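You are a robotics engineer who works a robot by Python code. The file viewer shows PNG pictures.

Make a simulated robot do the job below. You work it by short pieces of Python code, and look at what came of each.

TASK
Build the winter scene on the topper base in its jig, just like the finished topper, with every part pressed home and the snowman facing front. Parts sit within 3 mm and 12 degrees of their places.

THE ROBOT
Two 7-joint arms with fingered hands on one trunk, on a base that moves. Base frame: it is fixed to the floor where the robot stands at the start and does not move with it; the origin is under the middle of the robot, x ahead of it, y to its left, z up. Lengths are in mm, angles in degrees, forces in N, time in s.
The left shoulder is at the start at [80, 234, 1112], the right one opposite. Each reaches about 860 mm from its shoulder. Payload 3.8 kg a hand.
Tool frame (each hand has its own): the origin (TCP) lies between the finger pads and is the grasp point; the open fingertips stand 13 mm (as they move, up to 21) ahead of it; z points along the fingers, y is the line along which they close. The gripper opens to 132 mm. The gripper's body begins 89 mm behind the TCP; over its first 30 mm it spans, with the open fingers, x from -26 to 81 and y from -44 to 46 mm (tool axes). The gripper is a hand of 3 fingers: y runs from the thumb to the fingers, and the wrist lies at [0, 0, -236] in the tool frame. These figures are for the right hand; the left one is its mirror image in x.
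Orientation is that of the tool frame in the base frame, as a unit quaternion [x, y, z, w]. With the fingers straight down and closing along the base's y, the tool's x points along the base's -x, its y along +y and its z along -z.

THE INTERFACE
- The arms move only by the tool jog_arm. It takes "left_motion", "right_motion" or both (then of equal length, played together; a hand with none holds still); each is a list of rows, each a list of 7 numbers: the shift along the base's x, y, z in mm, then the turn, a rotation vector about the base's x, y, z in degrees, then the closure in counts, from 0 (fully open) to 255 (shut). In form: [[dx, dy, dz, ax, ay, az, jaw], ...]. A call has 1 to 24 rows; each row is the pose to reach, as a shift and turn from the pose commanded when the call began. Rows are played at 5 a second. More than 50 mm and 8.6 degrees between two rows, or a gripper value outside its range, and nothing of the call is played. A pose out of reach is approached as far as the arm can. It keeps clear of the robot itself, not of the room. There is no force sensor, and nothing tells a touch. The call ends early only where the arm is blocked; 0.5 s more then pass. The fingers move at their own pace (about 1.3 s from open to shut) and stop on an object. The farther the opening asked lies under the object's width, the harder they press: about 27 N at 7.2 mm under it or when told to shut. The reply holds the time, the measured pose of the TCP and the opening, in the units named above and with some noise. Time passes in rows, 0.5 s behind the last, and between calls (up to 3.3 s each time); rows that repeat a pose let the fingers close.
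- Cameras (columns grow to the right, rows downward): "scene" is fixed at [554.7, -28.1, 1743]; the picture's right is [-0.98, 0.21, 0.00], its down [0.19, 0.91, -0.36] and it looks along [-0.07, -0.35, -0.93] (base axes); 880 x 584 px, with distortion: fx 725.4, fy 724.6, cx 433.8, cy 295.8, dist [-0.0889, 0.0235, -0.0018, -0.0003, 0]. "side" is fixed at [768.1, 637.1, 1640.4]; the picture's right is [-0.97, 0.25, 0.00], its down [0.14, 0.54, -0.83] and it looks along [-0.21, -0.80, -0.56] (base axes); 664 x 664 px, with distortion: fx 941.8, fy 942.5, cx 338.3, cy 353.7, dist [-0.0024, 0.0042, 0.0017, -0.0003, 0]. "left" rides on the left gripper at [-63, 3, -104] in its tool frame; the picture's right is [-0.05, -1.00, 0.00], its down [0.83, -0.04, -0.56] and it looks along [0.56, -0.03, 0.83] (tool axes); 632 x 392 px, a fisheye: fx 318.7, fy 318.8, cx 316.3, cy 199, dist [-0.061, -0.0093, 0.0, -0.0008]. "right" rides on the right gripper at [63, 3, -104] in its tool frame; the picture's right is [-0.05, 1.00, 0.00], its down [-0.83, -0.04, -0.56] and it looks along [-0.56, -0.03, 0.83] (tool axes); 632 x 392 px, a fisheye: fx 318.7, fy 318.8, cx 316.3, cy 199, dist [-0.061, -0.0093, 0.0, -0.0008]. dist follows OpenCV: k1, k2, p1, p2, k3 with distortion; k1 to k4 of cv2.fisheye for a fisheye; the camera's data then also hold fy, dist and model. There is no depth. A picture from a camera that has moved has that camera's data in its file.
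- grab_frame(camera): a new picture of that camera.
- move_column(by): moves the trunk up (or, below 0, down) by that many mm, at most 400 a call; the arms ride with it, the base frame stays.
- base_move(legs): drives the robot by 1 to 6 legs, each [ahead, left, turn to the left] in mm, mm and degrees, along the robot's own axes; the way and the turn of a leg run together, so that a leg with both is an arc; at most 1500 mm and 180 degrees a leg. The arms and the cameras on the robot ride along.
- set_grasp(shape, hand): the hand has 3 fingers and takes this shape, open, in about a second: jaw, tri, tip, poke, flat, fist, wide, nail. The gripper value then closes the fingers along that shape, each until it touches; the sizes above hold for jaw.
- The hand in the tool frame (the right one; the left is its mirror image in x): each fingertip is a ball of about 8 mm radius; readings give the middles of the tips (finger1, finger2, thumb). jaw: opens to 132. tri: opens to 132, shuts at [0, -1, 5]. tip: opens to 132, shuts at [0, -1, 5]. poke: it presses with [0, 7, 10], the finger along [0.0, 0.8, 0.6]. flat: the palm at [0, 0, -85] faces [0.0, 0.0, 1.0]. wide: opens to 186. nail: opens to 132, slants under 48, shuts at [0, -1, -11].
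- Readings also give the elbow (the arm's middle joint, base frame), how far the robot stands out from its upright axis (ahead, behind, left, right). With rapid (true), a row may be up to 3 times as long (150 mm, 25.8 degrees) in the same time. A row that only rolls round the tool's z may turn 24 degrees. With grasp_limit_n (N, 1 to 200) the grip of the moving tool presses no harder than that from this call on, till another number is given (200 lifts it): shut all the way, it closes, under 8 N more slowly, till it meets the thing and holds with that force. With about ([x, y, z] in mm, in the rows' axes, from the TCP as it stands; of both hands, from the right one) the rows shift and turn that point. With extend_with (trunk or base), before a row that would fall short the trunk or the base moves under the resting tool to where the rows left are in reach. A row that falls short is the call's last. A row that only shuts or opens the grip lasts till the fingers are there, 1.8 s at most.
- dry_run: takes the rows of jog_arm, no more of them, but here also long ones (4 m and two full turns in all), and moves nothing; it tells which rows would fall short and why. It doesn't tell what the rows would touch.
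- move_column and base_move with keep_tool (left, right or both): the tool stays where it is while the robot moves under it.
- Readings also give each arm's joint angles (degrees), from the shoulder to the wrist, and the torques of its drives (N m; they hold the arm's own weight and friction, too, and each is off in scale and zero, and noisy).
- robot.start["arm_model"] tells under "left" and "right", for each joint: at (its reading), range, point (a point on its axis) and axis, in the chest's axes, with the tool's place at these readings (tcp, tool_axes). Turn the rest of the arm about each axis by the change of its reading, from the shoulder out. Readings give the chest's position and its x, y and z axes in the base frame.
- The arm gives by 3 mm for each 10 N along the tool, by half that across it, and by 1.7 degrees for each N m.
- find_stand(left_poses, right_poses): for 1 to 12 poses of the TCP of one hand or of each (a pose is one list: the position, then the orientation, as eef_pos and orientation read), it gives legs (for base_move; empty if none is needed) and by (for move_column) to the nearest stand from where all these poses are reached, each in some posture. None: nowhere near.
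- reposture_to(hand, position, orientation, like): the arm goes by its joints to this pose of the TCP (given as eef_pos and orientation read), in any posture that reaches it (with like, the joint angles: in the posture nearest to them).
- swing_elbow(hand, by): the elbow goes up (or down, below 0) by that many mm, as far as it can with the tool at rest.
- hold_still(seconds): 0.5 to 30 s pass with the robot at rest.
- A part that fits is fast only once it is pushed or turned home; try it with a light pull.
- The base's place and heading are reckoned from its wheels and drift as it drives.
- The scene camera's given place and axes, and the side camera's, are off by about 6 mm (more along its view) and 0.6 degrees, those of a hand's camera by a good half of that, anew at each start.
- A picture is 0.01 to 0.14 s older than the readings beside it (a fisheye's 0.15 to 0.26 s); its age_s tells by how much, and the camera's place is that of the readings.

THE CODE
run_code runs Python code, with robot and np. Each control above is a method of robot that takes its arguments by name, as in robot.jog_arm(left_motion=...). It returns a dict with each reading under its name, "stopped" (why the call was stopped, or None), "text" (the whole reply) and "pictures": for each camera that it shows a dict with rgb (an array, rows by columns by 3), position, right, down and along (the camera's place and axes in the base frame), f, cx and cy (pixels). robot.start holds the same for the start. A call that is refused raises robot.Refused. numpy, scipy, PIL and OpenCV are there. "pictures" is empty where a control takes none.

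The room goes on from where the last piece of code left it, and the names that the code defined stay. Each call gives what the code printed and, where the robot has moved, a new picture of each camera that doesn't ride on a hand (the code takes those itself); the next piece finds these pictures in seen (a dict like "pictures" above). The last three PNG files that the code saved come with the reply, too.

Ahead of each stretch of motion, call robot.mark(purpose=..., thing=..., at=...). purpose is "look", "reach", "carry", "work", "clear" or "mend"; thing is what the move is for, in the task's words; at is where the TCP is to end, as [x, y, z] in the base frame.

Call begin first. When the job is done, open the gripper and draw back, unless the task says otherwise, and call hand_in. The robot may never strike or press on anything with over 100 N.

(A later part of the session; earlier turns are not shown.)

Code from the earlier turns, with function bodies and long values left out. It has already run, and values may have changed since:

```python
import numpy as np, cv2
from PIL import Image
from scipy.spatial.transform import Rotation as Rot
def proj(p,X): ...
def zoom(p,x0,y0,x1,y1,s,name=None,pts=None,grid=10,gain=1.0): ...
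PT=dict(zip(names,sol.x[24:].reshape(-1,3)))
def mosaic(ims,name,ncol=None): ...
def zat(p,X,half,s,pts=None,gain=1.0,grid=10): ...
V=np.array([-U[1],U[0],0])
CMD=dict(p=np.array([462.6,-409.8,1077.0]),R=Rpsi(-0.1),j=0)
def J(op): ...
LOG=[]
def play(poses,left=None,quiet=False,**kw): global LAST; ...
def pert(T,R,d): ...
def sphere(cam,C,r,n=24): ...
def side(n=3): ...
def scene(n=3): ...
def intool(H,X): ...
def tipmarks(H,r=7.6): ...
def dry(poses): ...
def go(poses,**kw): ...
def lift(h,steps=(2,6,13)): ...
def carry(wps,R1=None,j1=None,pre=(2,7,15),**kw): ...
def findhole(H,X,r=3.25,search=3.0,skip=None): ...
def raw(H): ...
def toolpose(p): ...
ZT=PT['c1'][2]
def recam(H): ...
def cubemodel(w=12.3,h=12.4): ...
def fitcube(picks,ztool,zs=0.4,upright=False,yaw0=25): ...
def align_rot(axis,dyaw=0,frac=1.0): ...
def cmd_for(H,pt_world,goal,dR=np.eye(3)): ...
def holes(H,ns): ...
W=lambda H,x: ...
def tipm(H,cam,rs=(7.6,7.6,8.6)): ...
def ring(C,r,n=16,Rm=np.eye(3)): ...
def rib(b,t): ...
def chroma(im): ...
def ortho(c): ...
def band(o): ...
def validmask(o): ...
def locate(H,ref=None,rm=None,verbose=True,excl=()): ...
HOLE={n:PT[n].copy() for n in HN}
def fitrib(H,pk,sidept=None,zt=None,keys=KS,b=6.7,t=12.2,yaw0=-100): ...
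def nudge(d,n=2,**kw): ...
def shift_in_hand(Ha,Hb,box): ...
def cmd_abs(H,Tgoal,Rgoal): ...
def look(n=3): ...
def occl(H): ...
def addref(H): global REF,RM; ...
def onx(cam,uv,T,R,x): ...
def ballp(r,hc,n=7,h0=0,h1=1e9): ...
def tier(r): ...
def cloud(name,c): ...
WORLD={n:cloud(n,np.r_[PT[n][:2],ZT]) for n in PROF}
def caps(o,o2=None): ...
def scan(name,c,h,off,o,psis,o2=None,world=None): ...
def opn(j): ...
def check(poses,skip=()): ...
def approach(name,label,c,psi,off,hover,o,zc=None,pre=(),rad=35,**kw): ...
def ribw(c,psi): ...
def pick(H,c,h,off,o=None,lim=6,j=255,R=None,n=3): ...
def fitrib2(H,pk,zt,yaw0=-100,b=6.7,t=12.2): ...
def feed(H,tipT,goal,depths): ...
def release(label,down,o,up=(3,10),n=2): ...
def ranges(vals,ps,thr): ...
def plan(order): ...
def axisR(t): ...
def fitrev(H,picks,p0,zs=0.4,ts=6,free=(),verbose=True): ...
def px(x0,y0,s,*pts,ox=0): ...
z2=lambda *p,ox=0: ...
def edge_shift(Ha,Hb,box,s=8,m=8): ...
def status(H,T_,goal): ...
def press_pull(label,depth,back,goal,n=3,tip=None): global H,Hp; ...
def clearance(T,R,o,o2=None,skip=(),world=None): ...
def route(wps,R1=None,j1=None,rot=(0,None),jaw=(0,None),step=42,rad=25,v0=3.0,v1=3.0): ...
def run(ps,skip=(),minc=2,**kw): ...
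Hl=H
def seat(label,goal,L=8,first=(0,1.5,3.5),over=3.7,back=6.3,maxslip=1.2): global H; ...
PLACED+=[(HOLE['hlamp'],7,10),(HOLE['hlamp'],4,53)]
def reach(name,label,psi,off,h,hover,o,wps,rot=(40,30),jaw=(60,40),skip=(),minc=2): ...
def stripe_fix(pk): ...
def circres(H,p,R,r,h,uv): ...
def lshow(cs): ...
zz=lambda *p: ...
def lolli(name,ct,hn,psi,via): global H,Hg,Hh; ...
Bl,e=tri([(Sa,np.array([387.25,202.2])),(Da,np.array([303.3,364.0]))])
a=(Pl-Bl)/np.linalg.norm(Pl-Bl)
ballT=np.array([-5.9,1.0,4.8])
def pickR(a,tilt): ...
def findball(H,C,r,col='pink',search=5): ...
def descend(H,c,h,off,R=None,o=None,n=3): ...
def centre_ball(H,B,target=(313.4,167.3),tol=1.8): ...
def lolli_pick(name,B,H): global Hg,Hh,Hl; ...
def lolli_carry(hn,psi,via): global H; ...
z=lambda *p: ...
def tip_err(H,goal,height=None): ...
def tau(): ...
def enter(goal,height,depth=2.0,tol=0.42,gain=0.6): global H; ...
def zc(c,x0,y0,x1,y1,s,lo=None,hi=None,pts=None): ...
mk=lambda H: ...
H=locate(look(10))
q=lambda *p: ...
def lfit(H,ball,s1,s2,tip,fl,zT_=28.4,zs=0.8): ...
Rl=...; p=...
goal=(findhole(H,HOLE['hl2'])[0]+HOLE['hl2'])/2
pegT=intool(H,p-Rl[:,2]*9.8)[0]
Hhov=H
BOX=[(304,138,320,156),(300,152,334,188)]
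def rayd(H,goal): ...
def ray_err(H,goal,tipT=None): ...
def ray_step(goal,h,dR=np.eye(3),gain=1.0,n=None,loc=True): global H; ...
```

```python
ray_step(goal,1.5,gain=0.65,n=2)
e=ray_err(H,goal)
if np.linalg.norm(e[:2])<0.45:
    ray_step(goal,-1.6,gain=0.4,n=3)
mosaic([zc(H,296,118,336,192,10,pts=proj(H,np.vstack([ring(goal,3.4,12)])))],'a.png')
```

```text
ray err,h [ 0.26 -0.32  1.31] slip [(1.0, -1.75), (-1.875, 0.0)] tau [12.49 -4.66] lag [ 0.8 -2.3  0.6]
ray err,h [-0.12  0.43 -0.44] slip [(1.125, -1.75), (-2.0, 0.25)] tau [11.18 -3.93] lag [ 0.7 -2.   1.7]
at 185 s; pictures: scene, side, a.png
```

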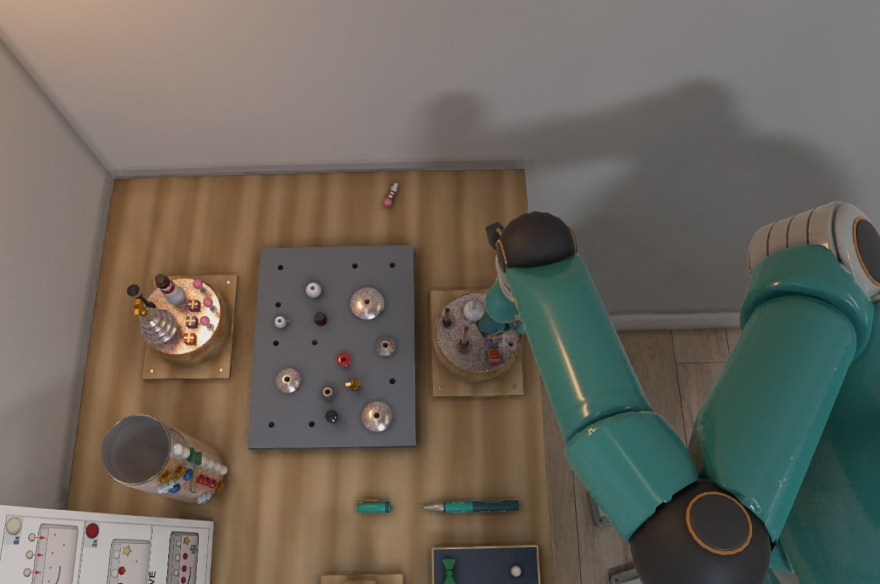

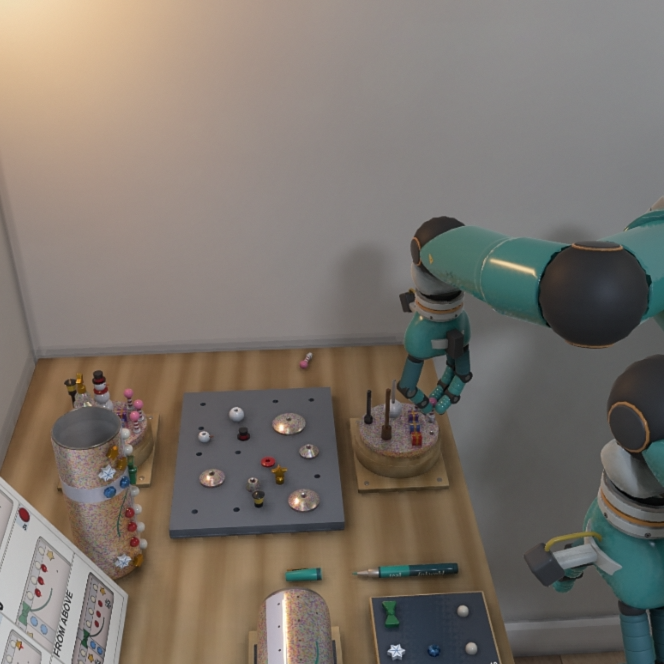

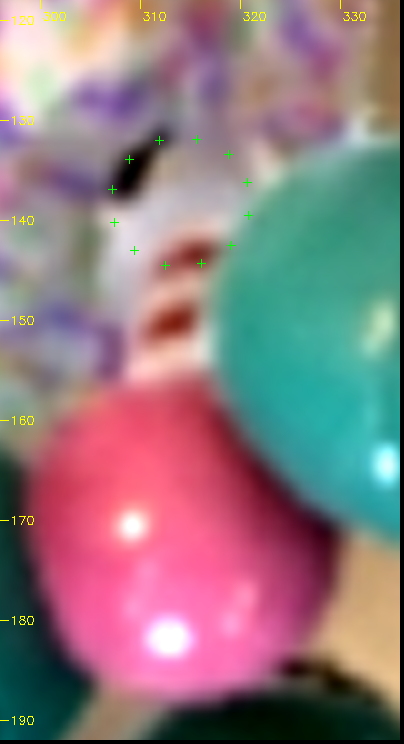

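```python
robot.mark(purpose="mend",thing="lollipop",at=(CMD['p']-[0,0,7]).round(1).tolist())
r=rayd(H,goal)
nudge(np.array([0,0,7.0]),3,quiet=True);H=locate(look(10));print(ray_err(H,goal).round(2),[edge_shift(Hhov,H,b) for b in BOX],(H['T']-CMD['p']).round(2))
mosaic([zc(H,296,118,336,192,12),zc(H,296,118,336,192,12,pts=proj(H,np.vstack([ring(goal,3.4,12)])))],'a.png')
```

```text
locate [ 0.33 -0.79 -1.8  -0.21  0.09  0.57] px 21366 ncc 0.87
[-1.58  3.15  4.12] [(1.25, -1.0, 0.55), (-1.0, 0.125, 0.86)] [-0.23 -0.93 -0.71]
at 186 s; pictures: scene, side, a.png
```

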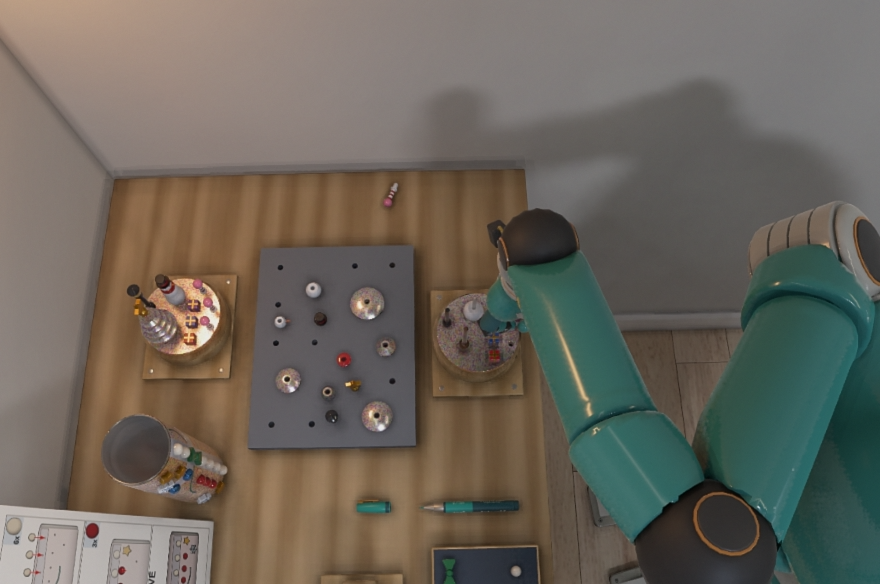

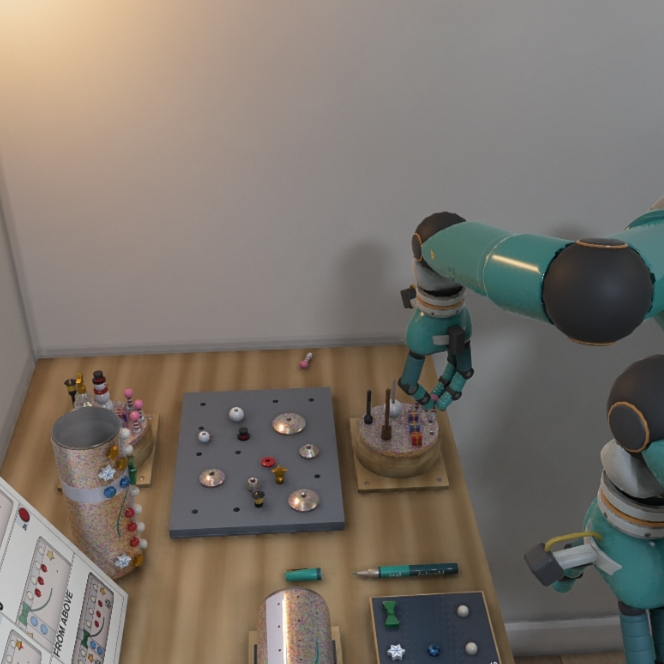

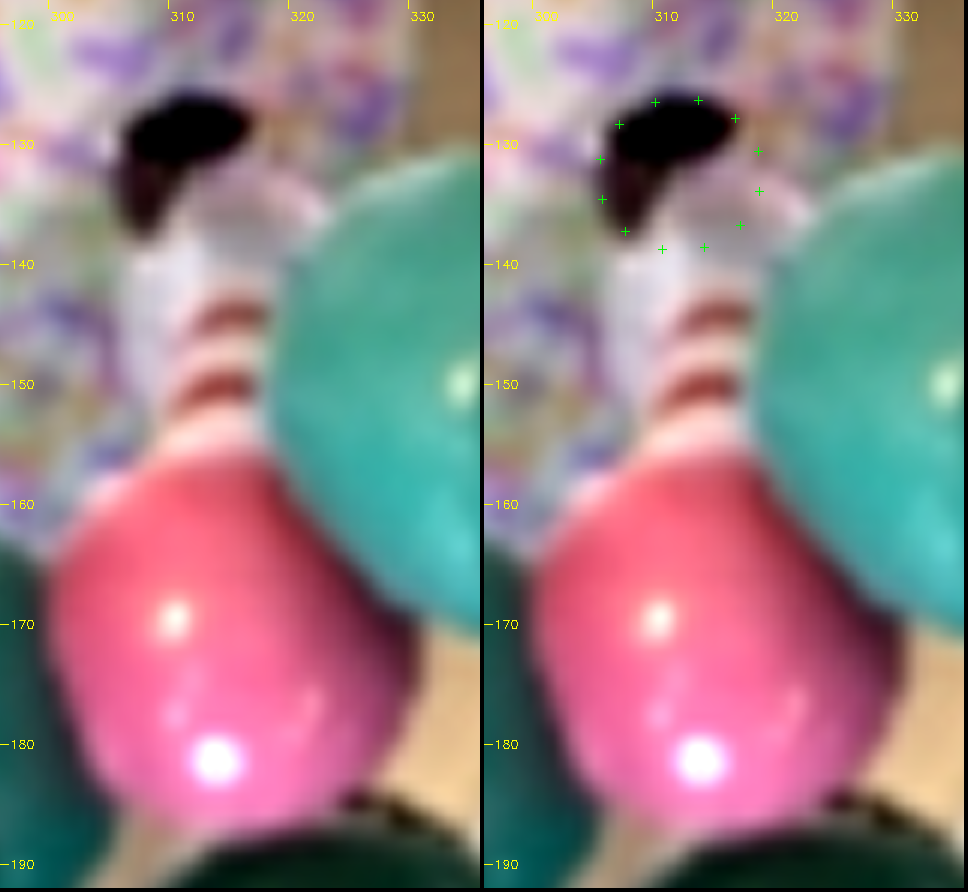

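```python
for c,r in LOG[-9:]: print(r['time_s'],r['right_opening'],r['right_fingertips'],r['right_joint angles'])
p,Rl=lfit(H,q((85,510),(130,470),(420,650),(410,715),(380,775),(330,812),(250,833),(185,828),(130,800),(55,570)),q((238,314)),q((225,386)),q((188,185),(215,168),(250,162),(290,172),(320,198)),q((127,300),(130,345),(140,260),(150,400)),zT_=28.7,zs=0.25)
```

```text
176.3 20.1 [[12.2, 18.6, 5.5], [-11.9, 17.9, 5.0], [-0.1, -19.2, 4.3]] [138.5, -10.6, 132.1, 106.4, 82.2, 70.6, -77.1]
177.6 4.7 [[12.1, 11.2, 6.2], [-11.6, 4.5, 4.3], [0.8, -10.8, 2.9]] [138.5, -10.7, 132.2, 106.4, 82.2, 70.6, -77.1]
178.8 4.5 [[12.1, 11.2, 6.2], [-12.5, 4.3, 3.2], [0.8, -10.8, 2.9]] [139.8, -10.7, 131.2, 106.5, 80.8, 71.9, -76.6]
181.6 4.2 [[12.1, 11.2, 6.2], [-12.5, 4.3, 3.2], [0.8, -10.8, 2.9]] [150.1, -11.6, 128.6, 141.0, 80.8, 70.1, -106.2]
182.5 4.2 [[12.1, 11.2, 6.2], [-12.5, 4.3, 3.2], [0.8, -10.8, 2.9]] [148.6, -13.3, 129.1, 139.5, 80.7, 69.1, -103.6]
183.2 4.2 [[12.1, 11.2, 6.2], [-12.5, 4.3, 3.2], [0.8, -10.8, 2.9]] [148.3, -13.6, 129.7, 139.6, 81.7, 68.9, -103.6]
183.9 3.6 [[12.2, 9.4, 4.9], [-12.5, 4.3, 3.2], [0.0, -12.3, 3.3]] [148.2, -13.9, 130.0, 140.0, 82.1, 68.9, -103.8]
184.8 3.7 [[12.2, 9.4, 4.9], [-12.5, 4.3, 3.2], [-0.4, -11.2, 3.8]] [148.1, -14.2, 130.3, 140.0, 82.6, 68.8, -103.7]
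185.7 3.3 [[12.0, 9.9, 6.3], [-12.5, 4.3, 3.2], [-0.4, -11.2, 3.8]] [148.9, -14.3, 129.5, 140.2, 81.2, 69.4, -103.5]
base [ 393.57 -293.32  861.88] axis [0.044 0.047 0.998] res 5.2 
ball in tool [[3.82 1.21 3.86]] tip [[ 3.88  1.7  38.95]] [[316.9 137. ]]
at 186 s; pictures: a.png
```

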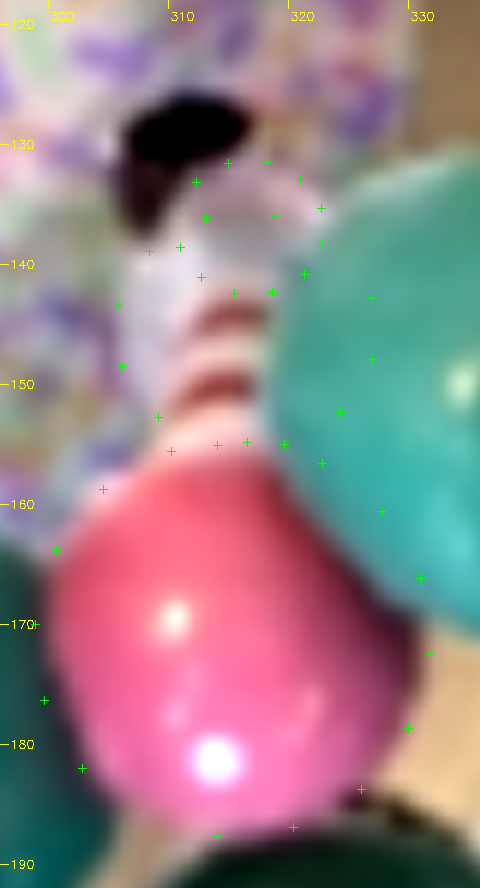

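```python
p,Rl=lfit(H,q((85,510),(130,470),(420,650),(410,715),(380,775),(330,812),(250,833),(185,828),(130,800),(55,570)),q((238,314)),q((225,386)),q((188,185),(215,168),(250,162),(290,172),(320,198)),q((127,300),(130,345),(140,260),(150,400)),zT_=29.8,zs=0.2)
pegT=intool(H,p-Rl[:,2]*9.8)[0];botT=intool(H,p)[0];Hhov=H;BOX=[(306,139,319,156),(300,152,334,188)]
print(ray_err(H,goal))
ray_step(goal,3.2,align_rot(Rl[:,2]),gain=0.9,n=3)
mosaic([zc(H,296,118,336,192,10),zc(H,296,118,336,192,10,pts=proj(H,np.vstack([ring(goal,3.4,12)])))],'a.png')
```

```text
base [ 393.48 -293.    861.02] axis [0.043 0.052 0.998] res 5.0 
ball in tool [[3.34 1.17 4.7 ]] tip [[ 3.57  1.66 39.79]] [[316.8 136.9]]
[-2.66429697  1.78534301  3.17411855]
ray err,h [-0.17  1.2   4.12] slip [(0.0, 0.0), (0.0, 0.0)] tau [12.39 -5.14] lag [-0.3 -0.5  0.2]
at 187 s; pictures: scene, side, a.png
```

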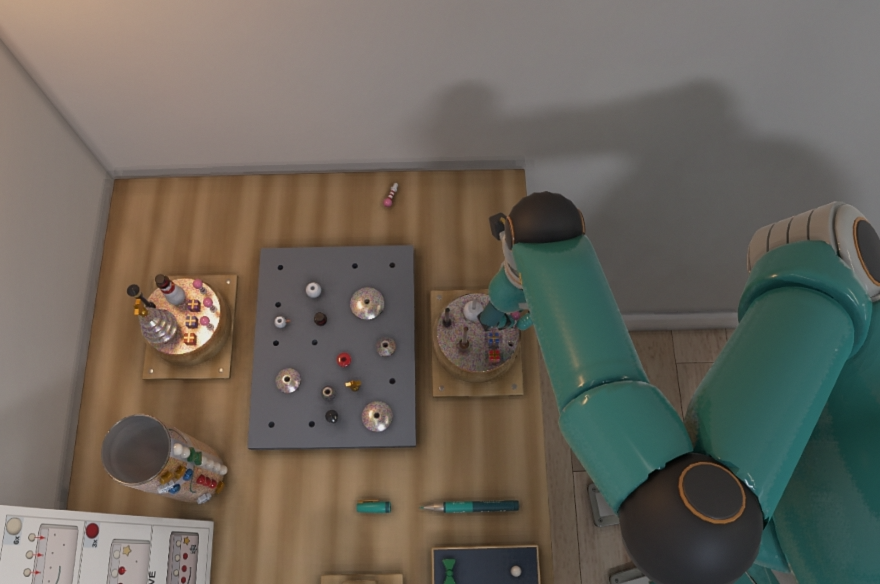

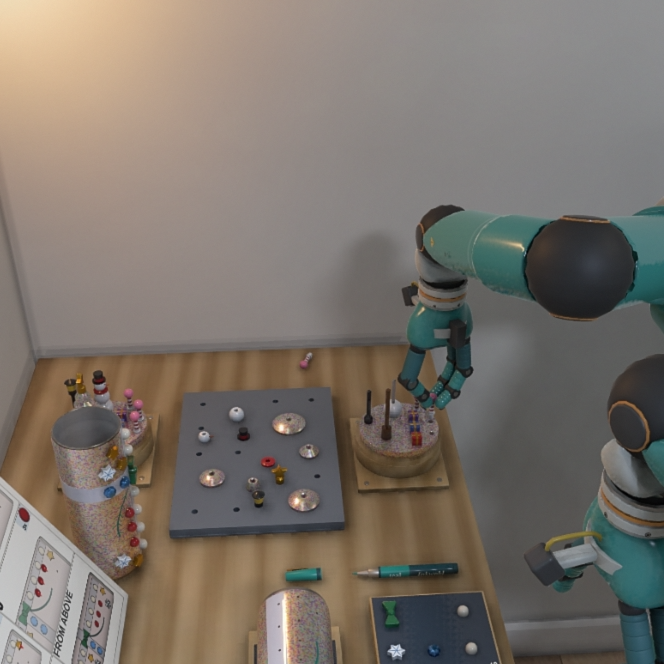

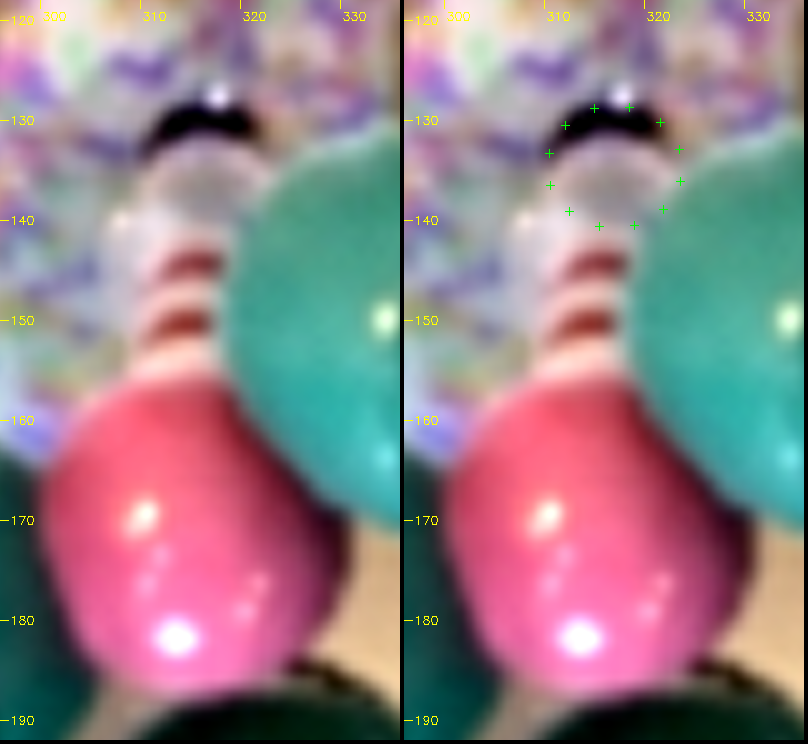

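```python
def rep():
    global H
    H=locate(look(),verbose=False);sl=[edge_shift(Hhov,H,b)[:2] for b in BOX]
    e=ray_err(H,goal);print('ray err,h',e.round(2),'slip',sl,'tau',tau(),'lag',(H['T']-CMD['p']).round(1));return e,np.abs(sl).max()
nudge([-0.2,0.5,-2.4],2,quiet=True);e,sl=rep()
mosaic([zc(H,296,118,336,192,10),zc(H,296,118,336,192,10,pts=proj(H,np.vstack([ring(goal,3.4,12)])))],'a.png')
```

```text
ray err,h [-0.65  0.51  1.79] slip [(0.0, 0.0), (0.0, 0.0)] tau [11.5  -4.28] lag [-0.7 -0.8  0.3]
at 187 s; pictures: scene, side, a.png
```

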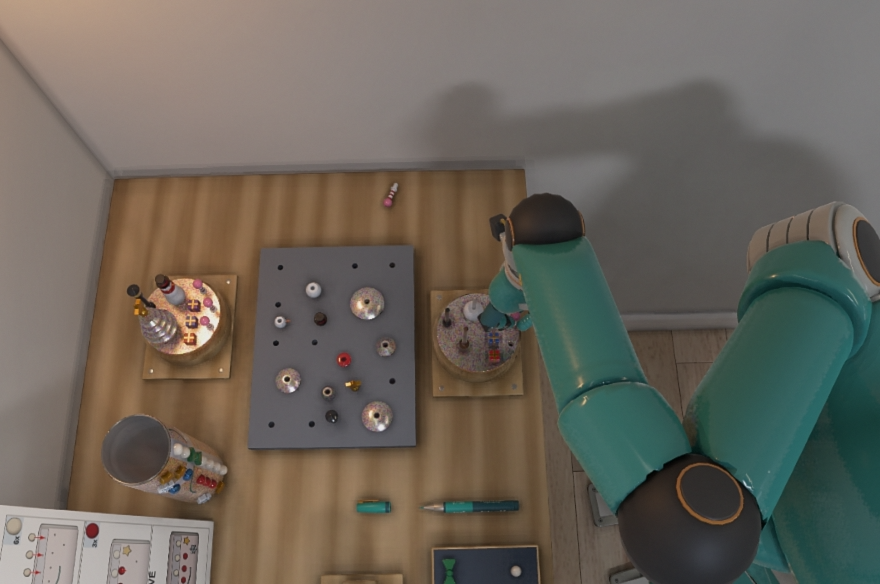

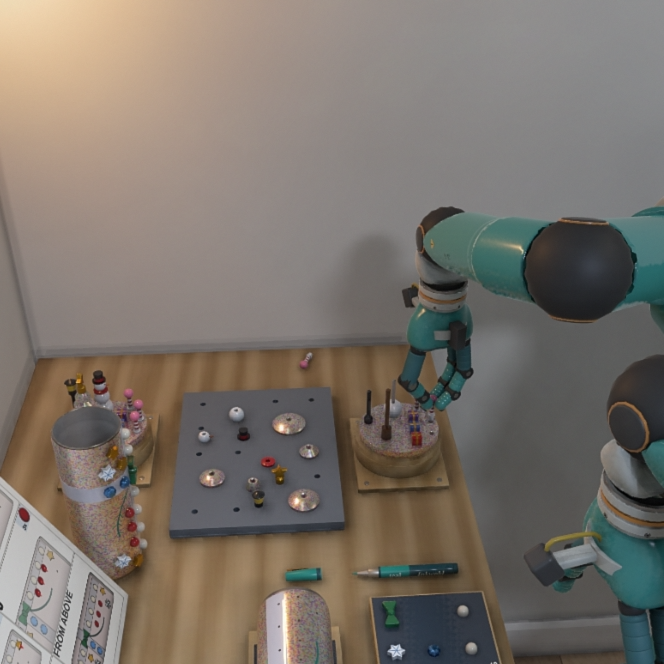

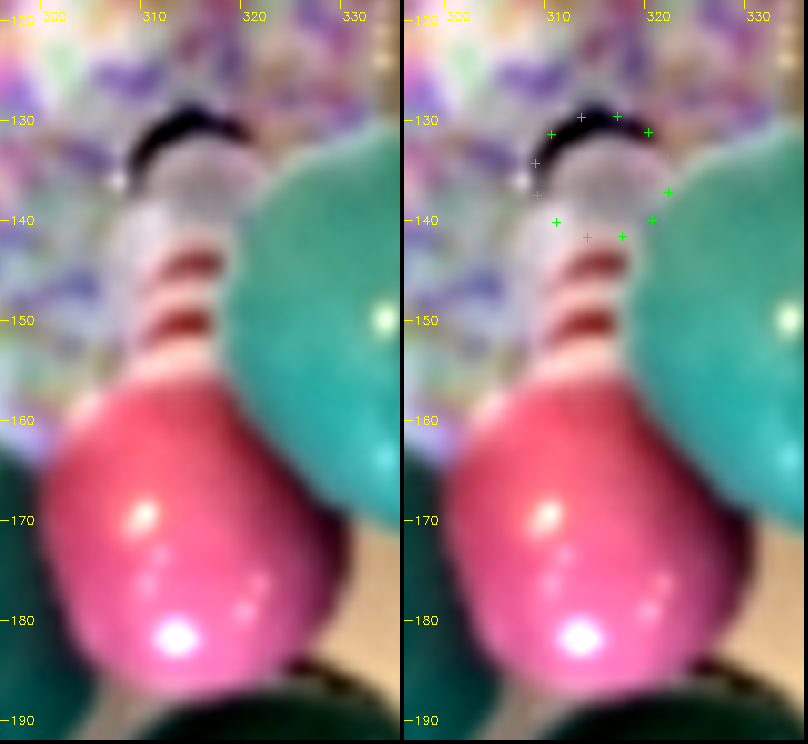

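```python
nudge([0.55,0.0,-1.2],1,quiet=True);e,sl=rep()
if np.linalg.norm(e[:2])<0.5 and sl<0.6:
    nudge([-0.1-0.4*e[0],0.4-0.4*e[1],-2.4],2,quiet=True);e,sl=rep()
mosaic([zc(H,296,118,336,192,10),zc(H,296,118,336,192,10,pts=proj(H,np.vstack([ring(goal,3.4,12)])))],'a.png')
```

```text
ray err,h [-0.16 -0.25  0.29] slip [(0.0, 0.0), (0.0, 0.0)] tau [11.46 -4.44] lag [-0.8 -0.9 -0. ]
ray err,h [ 0.08 -0.79 -1.18] slip [(0.0, 0.0), (0.0, 0.0)] tau [11.81 -4.  ] lag [-0.7 -1.3  0.9]
at 189 s; pictures: scene, side, a.png
```

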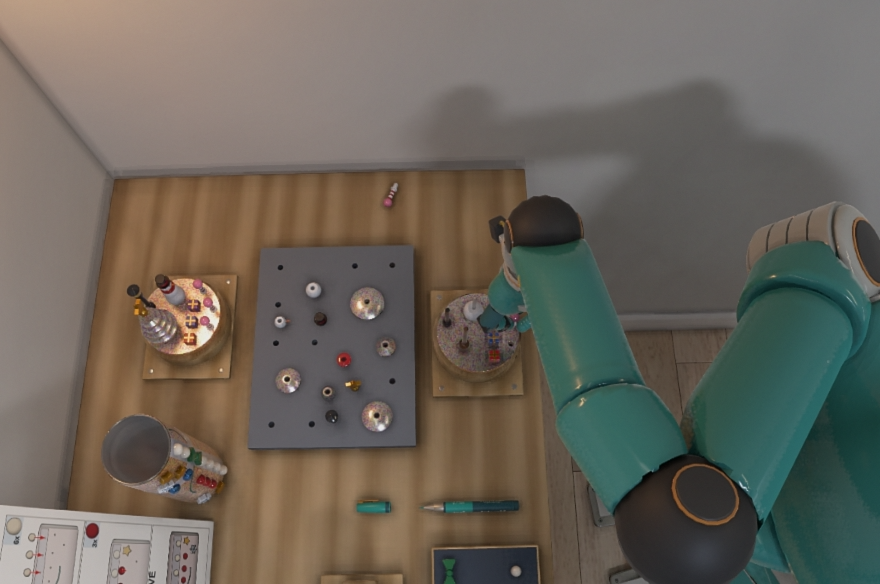

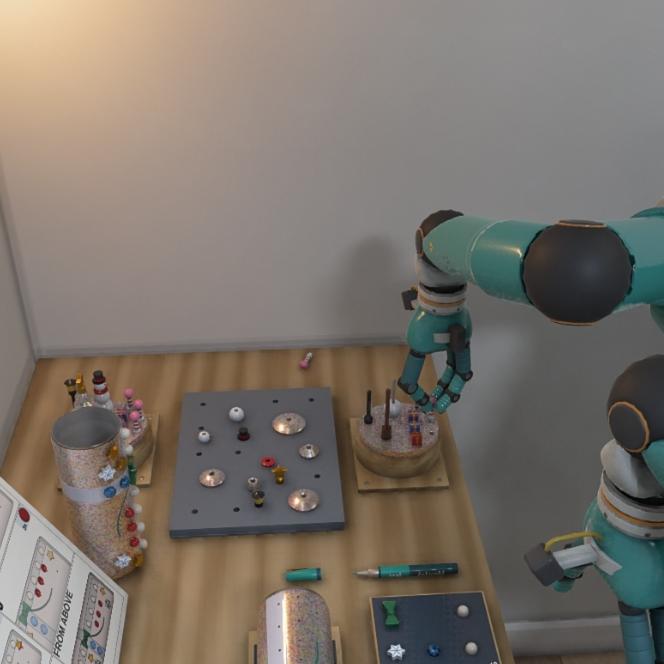

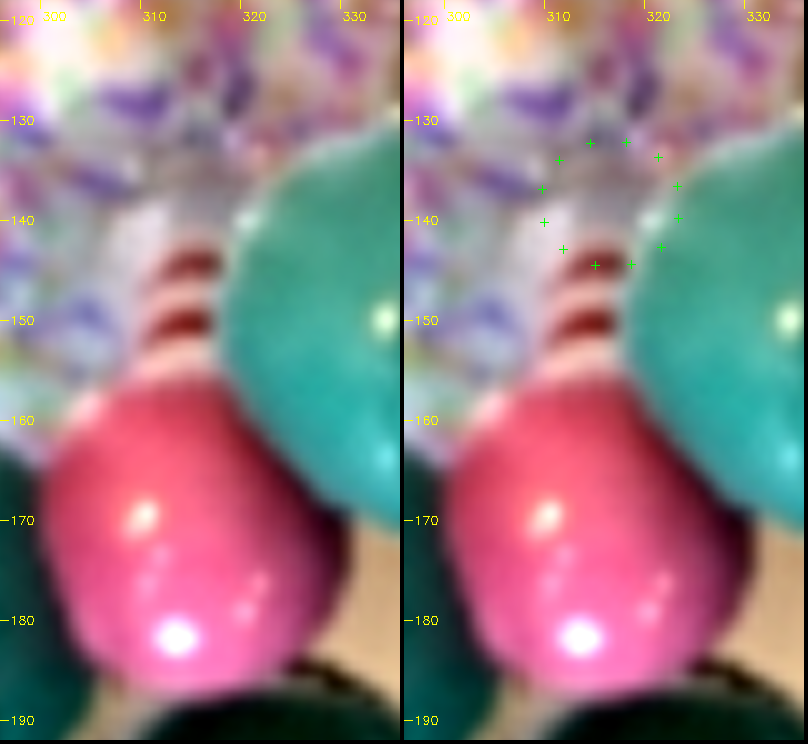

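```python
nudge([0,0.45,-2.0],2,quiet=True);e,sl=rep();print((W(H,pegT)-goal).round(2))
if sl<0.7 and e[2]<-2.4:
    d=W(H,pegT)-goal
    nudge([-0.5*d[0],-0.5*d[1],-(8.3+e[2])],3,quiet=True);e,sl=rep();print((W(H,pegT)-goal).round(2))
mosaic([zc(H,296,118,336,192,10),zc(H,296,118,336,192,10,pts=mk(H))],'a.png')
```

```text
ray err,h [ 0.13 -1.1  -3.6 ] slip [(0.0, 0.0), (0.0, 0.0)] tau [11.64 -4.36] lag [-0.8 -1.1  0.5]
[-0.15  0.42 -3.6 ]
ray err,h [ 1.3  -2.82 -7.93] slip [(0.0, 0.125), (0.0, 0.0)] tau [12.22 -4.56] lag [-0.1 -0.7  0.9]
[ 0.64  0.63 -7.93]
at 190 s; pictures: scene, side, a.png
```

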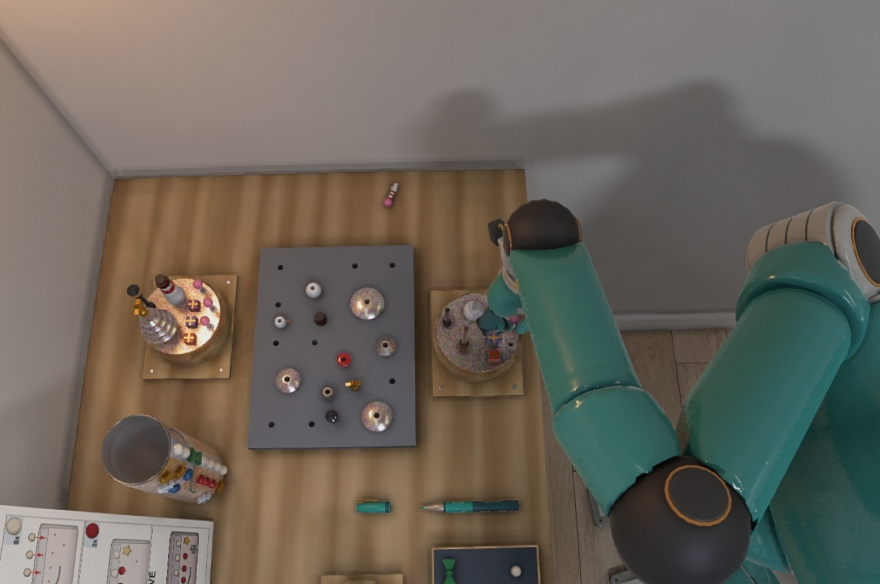

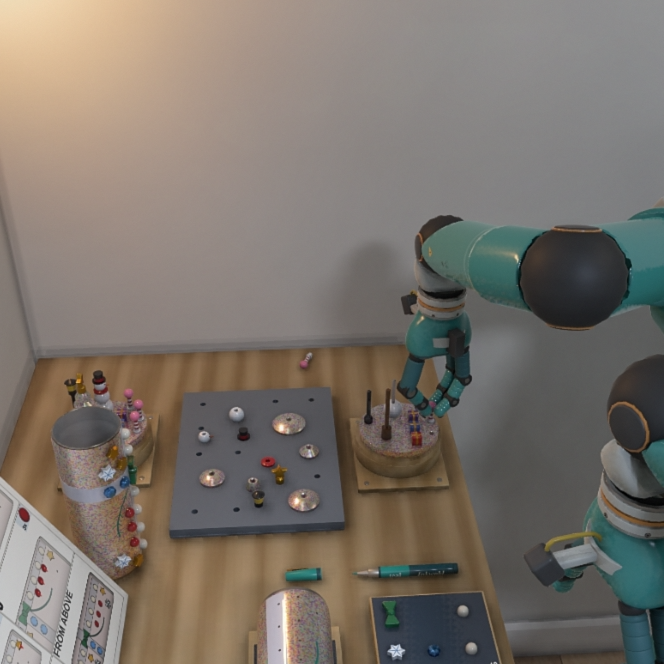

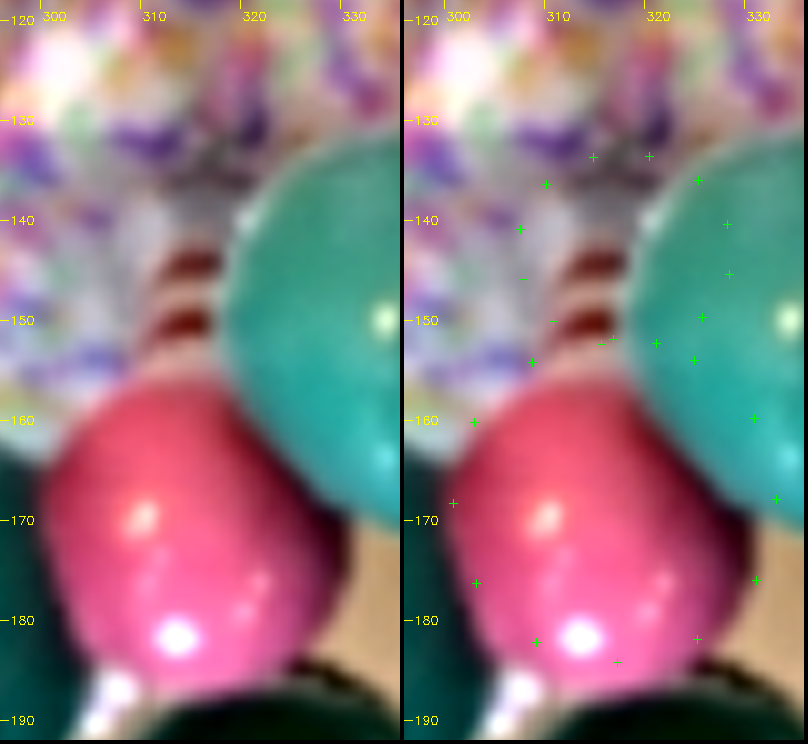

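```python
robot.mark(purpose="work",thing="lollipop",at=(CMD['p']-[0,0,2]).round(1).tolist())
nudge([-0.5,-0.4,-5.0],4,quiet=True);e,sl=rep();Hp=H;print((W(H,botT)-goal).round(2))
mosaic([zc(H,296,118,336,197,10),zc(H,296,118,336,197,10,pts=mk(H))],'a.png')
```

```text
ray err,h [  1.82  -4.78 -11.61] slip [(1.0, 2.25), (1.125, 2.25)] tau [10.38 -3.32] lag [ 0.5 -0.5  2.2]
[ 0.79  0.43 -1.81]
at 191 s; pictures: scene, side, a.png
```

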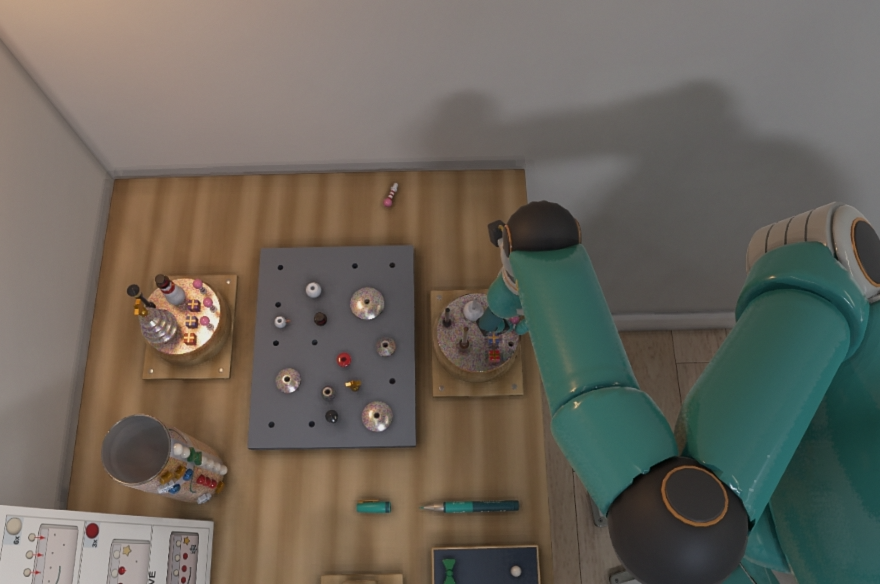

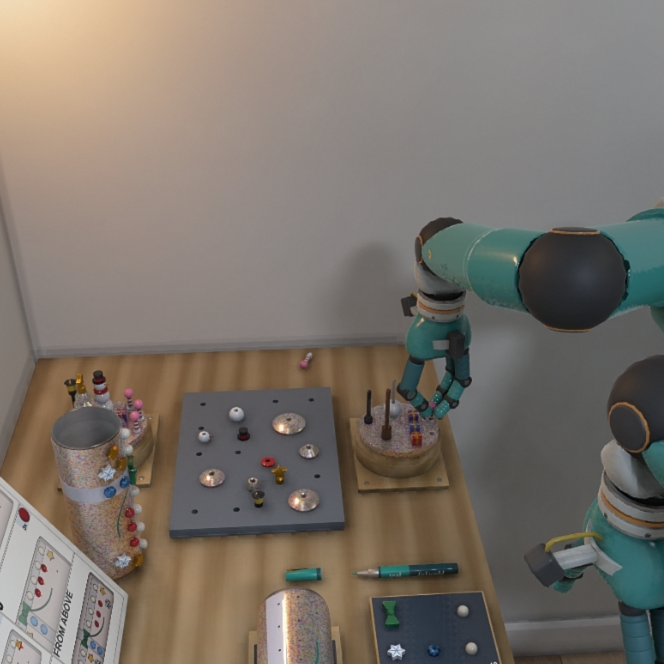

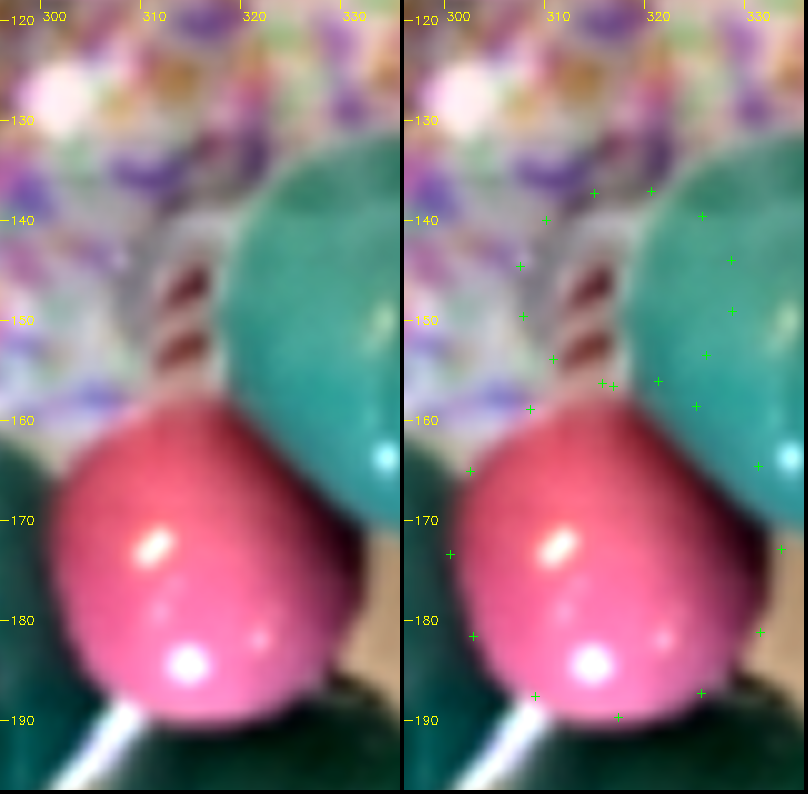

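```python
nudge([0,0,6.3],3,quiet=True);e,sl=rep();print((W(H,botT)-goal).round(2),(H['Tr']-CMD['p']).round(1))
print([edge_shift(Hp,H,b) for b in [(300,156,334,192),(298,120,330,138),(280,130,306,160)]])
mosaic([zc(Hp,296,118,336,197,10,pts=mk(Hp)),zc(H,296,118,336,197,10,pts=mk(H))],'a.png')
```

```text
ray err,h [ 1.69 -3.97 -9.23] slip [(1.0, 1.0), (0.25, 0.875)] tau [12.56 -5.28] lag [ 0.3 -0.8 -1.7]
[0.85 0.11 0.57] [1.1 1.1 0.2]
[(-0.875, -1.125, 0.84), (0.125, -1.0, 0.72), (0.25, -1.25, 0.79)]
at 192 s; pictures: scene, side, a.png
```

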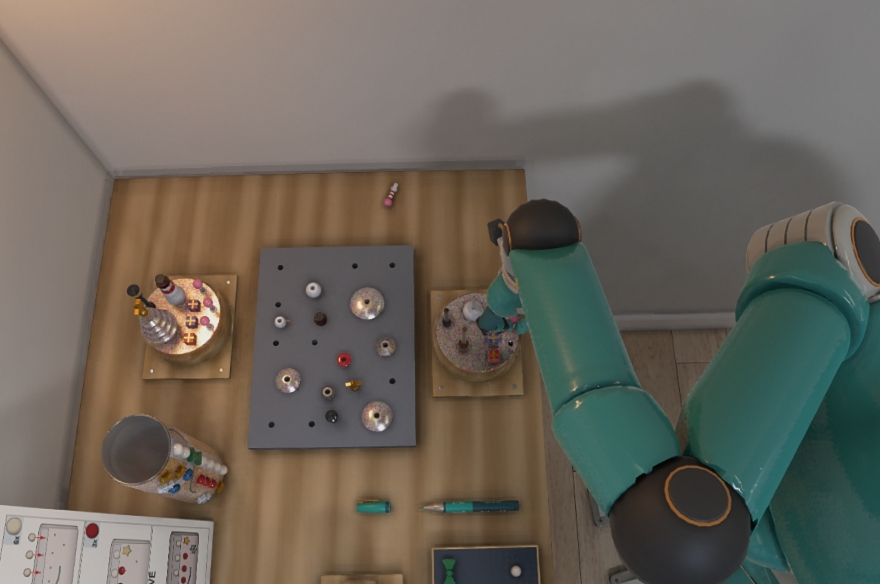

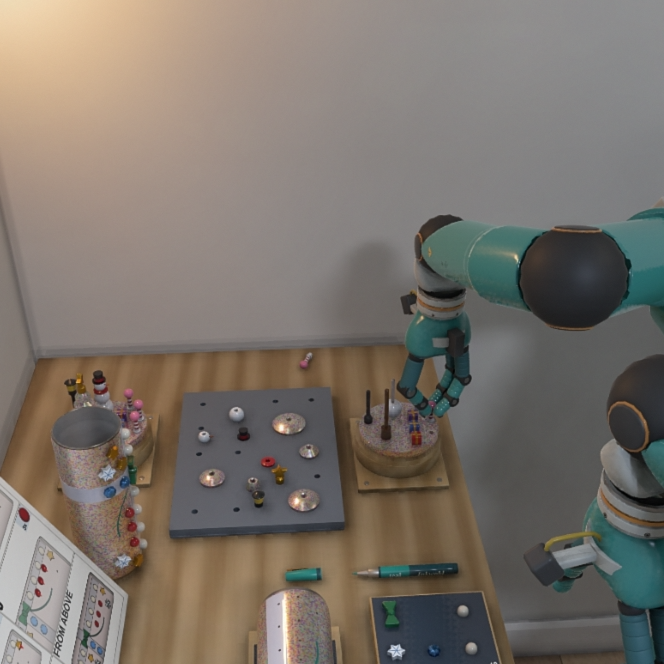

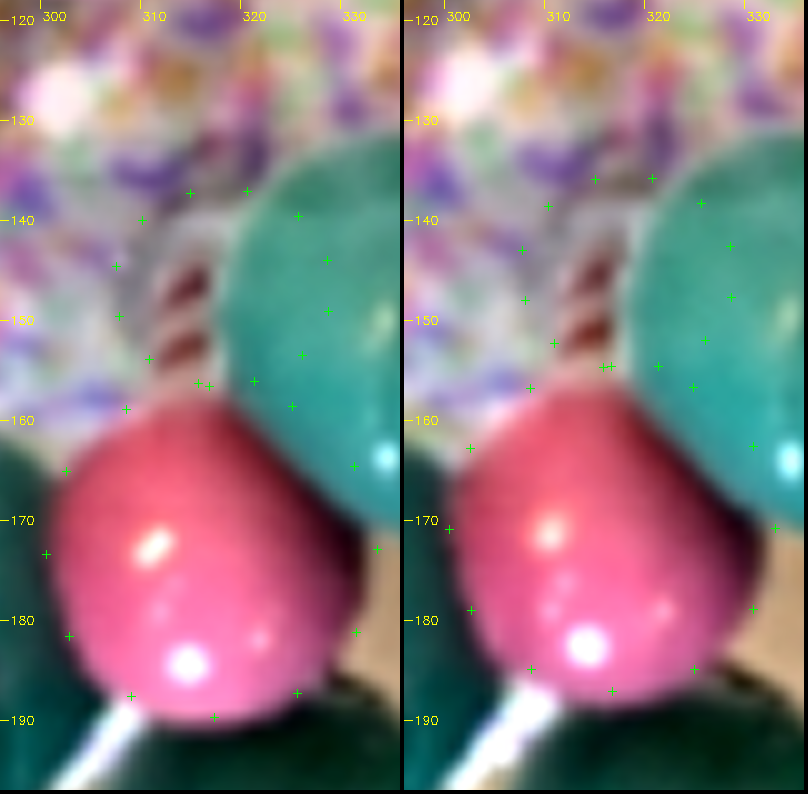

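```python
release('lollipop',3.6,14,up=(3,9,16))
H=locate(look(6));WORLD['lC']=cloud('lC',HOLE['hl2']);PLACED.append((HOLE['hl2'].copy(),7,33))
zoom(H,230,60,400,230,5,'a.png',gain=1.3,pts=mk(H))
print(findball(H,goal+[0,0,25.3],6.47),proj(H,goal+[0,0,25.3]))
R0,aT=pickR(a,45);print(R0.round(2),aT,R0@aT,a)
Tp=Bl+[0,0,1.8]-R0@ballT
def placeR(yaw):
    R1=Rot.from_rotvec(R0[:,2]*np.pi).as_matrix()@R0
    R1=align_exact(R1@aT)@R1
    return Rot.from_euler('z',yaw,degrees=True).as_matrix()@R1
def align_exact(d):
    ax=np.cross(d,[0,0,-1.]);s=np.linalg.norm(ax);return Rot.from_rotvec(ax/max(s,1e-9)*np.arctan2(s,-d[2])).as_matrix()
for hole in([582,-433],[530.5,-423.4]):
  for yaw in(-30,0,30,60):
    R1=placeR(yaw);T1=np.r_[hole,ZT+25.3+3]-R1@ballT
    seq=[(CMD['p']+[0,0,60],CMD['R'],230),(Tp+[0,0,120],R0,230),(Tp,R0,230),(Tp+[0,0,80],R0,255)]
    for sg in(1,-1):
        Rm=Rot.from_rotvec(R0[:,2]*sg*np.pi/2).as_matrix()@R0
        s2=seq+[((Tp+T1)/2+[0,0,80],Rm,255),(T1+[0,0,50],R1,255),(T1,R1,255)]
        print(hole,yaw,sg,(-R1[:,2]).round(2),dry(s2)[:150],clearance(T1,R1,6))
```

```text
locate [ 0.35 -1.46 -0.62 -0.21 -0.01  1.09] px 19990 ncc 0.86
(array([315.78212148, 156.78318782]), np.float64(0.9620967123030449)) [[316.5351464  155.82080528]]
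[[ 0.05 -0.94 -0.34]
 [-0.8   0.16 -0.57]
 [ 0.59  0.3  -0.75]] [0.63003676 0.32101976 0.70710678] [-0.50994137 -0.85838898 -0.0559299 ] [-0.50994137 -0.85838898 -0.0559299 ]
[582, -433] -30 1 [0.62 0.35 0.71] every row is in reach (14.5, 'mid')
[582, -433] -30 -1 [0.62 0.35 0.71] every row is in reach (14.5, 'mid')
[582, -433] 0 1 [0.36 0.61 0.71] right hand would fall short: row 6, 7 (row 6: joint 3, 7 at its end (1 is at the shoulder); short by 2.0 mm and 21.0 degrees; another posture of the a (8.2, 'mid')
[582, -433] 0 -1 [0.36 0.61 0.71] right hand would fall short: row 6, 7 (row 6: joint 3, 7 at its end (1 is at the shoulder); short by 12.0 mm and 21.0 degrees; another posture of the  (8.2, 'mid')
[582, -433] 30 1 [0.01 0.71 0.71] every row is in reach (11.3, 'T1')
[582, -433] 30 -1 [0.01 0.71 0.71] every row is in reach (11.3, 'T1')
[582, -433] 60 1 [-0.35  0.62  0.71] every row is in reach (5.2, 'T1')
[582, -433] 60 -1 [-0.35  0.62  0.71] every row is in reach (5.2, 'T1')
[530.5, -423.4] -30 1 [0.62 0.35 0.71] every row is in reach (20.7, 'T1')
[530.5, -423.4] -30 -1 [0.62 0.35 0.71] every row is in reach (20.7, 'T1')
[530.5, -423.4] 0 1 [0.36 0.61 0.71] right hand would fall short: row 6, 7 (row 6: joint 3, 7 at its end (1 is at the shoulder); short by 4.0 mm and 24.0 degrees; another posture of the a (9.6, 'T1')
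[530.5, -423.4] 0 -1 [0.36 0.61 0.71] right hand would fall short: row 6, 7 (row 6: joint 3, 7 at its end (1 is at the shoulder); short by 14.0 mm and 23.0 degrees; another posture of the  (9.6, 'T1')
[530.5, -423.4] 30 1 [0.01 0.71 0.71] every row is in reach (6.5, 'post')
[530.5, -423.4] 30 -1 [0.01 0.71 0.71] every row is in reach (6.5, 'post')
[530.5, -423.4] 60 1 [-0.35  0.62  0.71] every row is in reach (-18.0, 'sball')
[530.5, -423.4] 60 -1 [-0.35  0.62  0.71] every row is in reach (-18.0, 'sball')
at 194 s; pictures: scene, side, a.png
```

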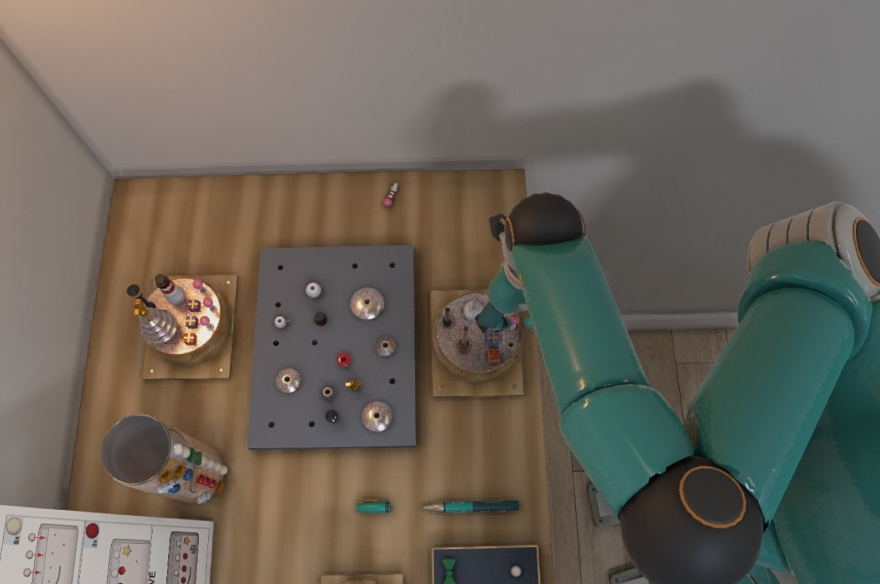

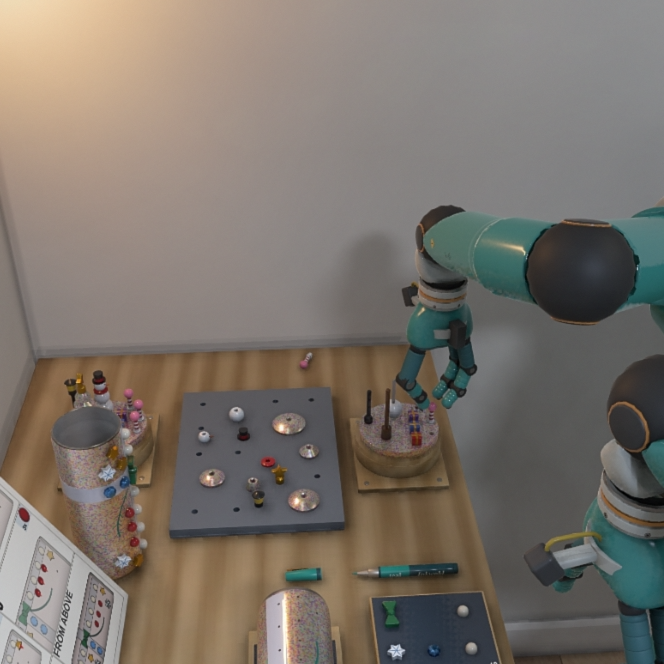

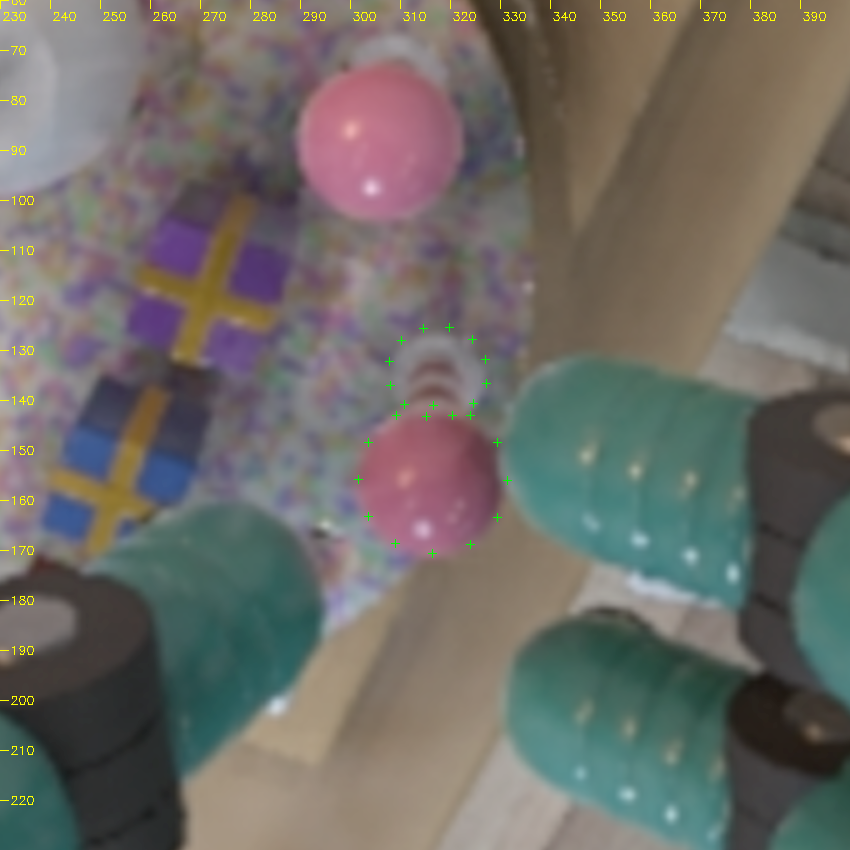

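```python
def planes(T,R,o):
    """least distance of the hand to the wall and to the table"""
    w=t=999
    for a_,b_,r in caps(o)+[(np.array([0,0,-140.]),np.array([0,0,-236.]),48)]:
        for x in(a_,b_):
            P=T+R@x;w=min(w,P[:2]@V[:2]+478-r);t=min(t,P[2]-799-r)
    return round(w,1),round(t,1)
print(V,np.array([490,-577])@V[:2])
S=side();print(type(S))
Th=Tp+[0,0,24]
ps=route([CMD['p']+[0,0,72],np.array([470,-390,962.]),Tp+[8,22,75],Th],R0,J(14),rot=(55,45),v0=6)
print(len(ps),check(ps,skip=('lC','fallen')),min(planes(p,R,14)[0] for p,R,j in ps),dry(ps[:24]))
print(planes(Tp,R0,14),planes(Tp,R0,4.5),clearance(Tp,R0,14,skip=('fallen',)))
Wt={'tray':np.array([np.r_[PT['c2'][:2]+(PT['c1'][:2]-PT['c2'][:2])*f+V[:2]*g,ZT] for f in np.linspace(0,1,50) for g in(0,10,20,40)])}
print(clearance(Tp,R0,14,world=Wt))
D=scene()
mosaic([zat(D,Bl+a*15,22,10,pts=np.array([Bl,Bl+a*24.8,Bl+a*35.5])),zat(S,Bl+a*15,22,10,pts=np.array([Bl,Bl+a*24.8,Bl+a*35.5]))],'a.png')
```

```text
[0.18738131 0.98228725 0.        ] -474.9628995234483
<class 'dict'>
15 (12.8, 'trunk') 35.4 every row is in reach
(np.float64(35.4), np.float64(-1.6)) (np.float64(35.4), np.float64(-0.7)) (99, None)
(36.9, 'tray')
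at 194 s; pictures: scene, side, a.png
```

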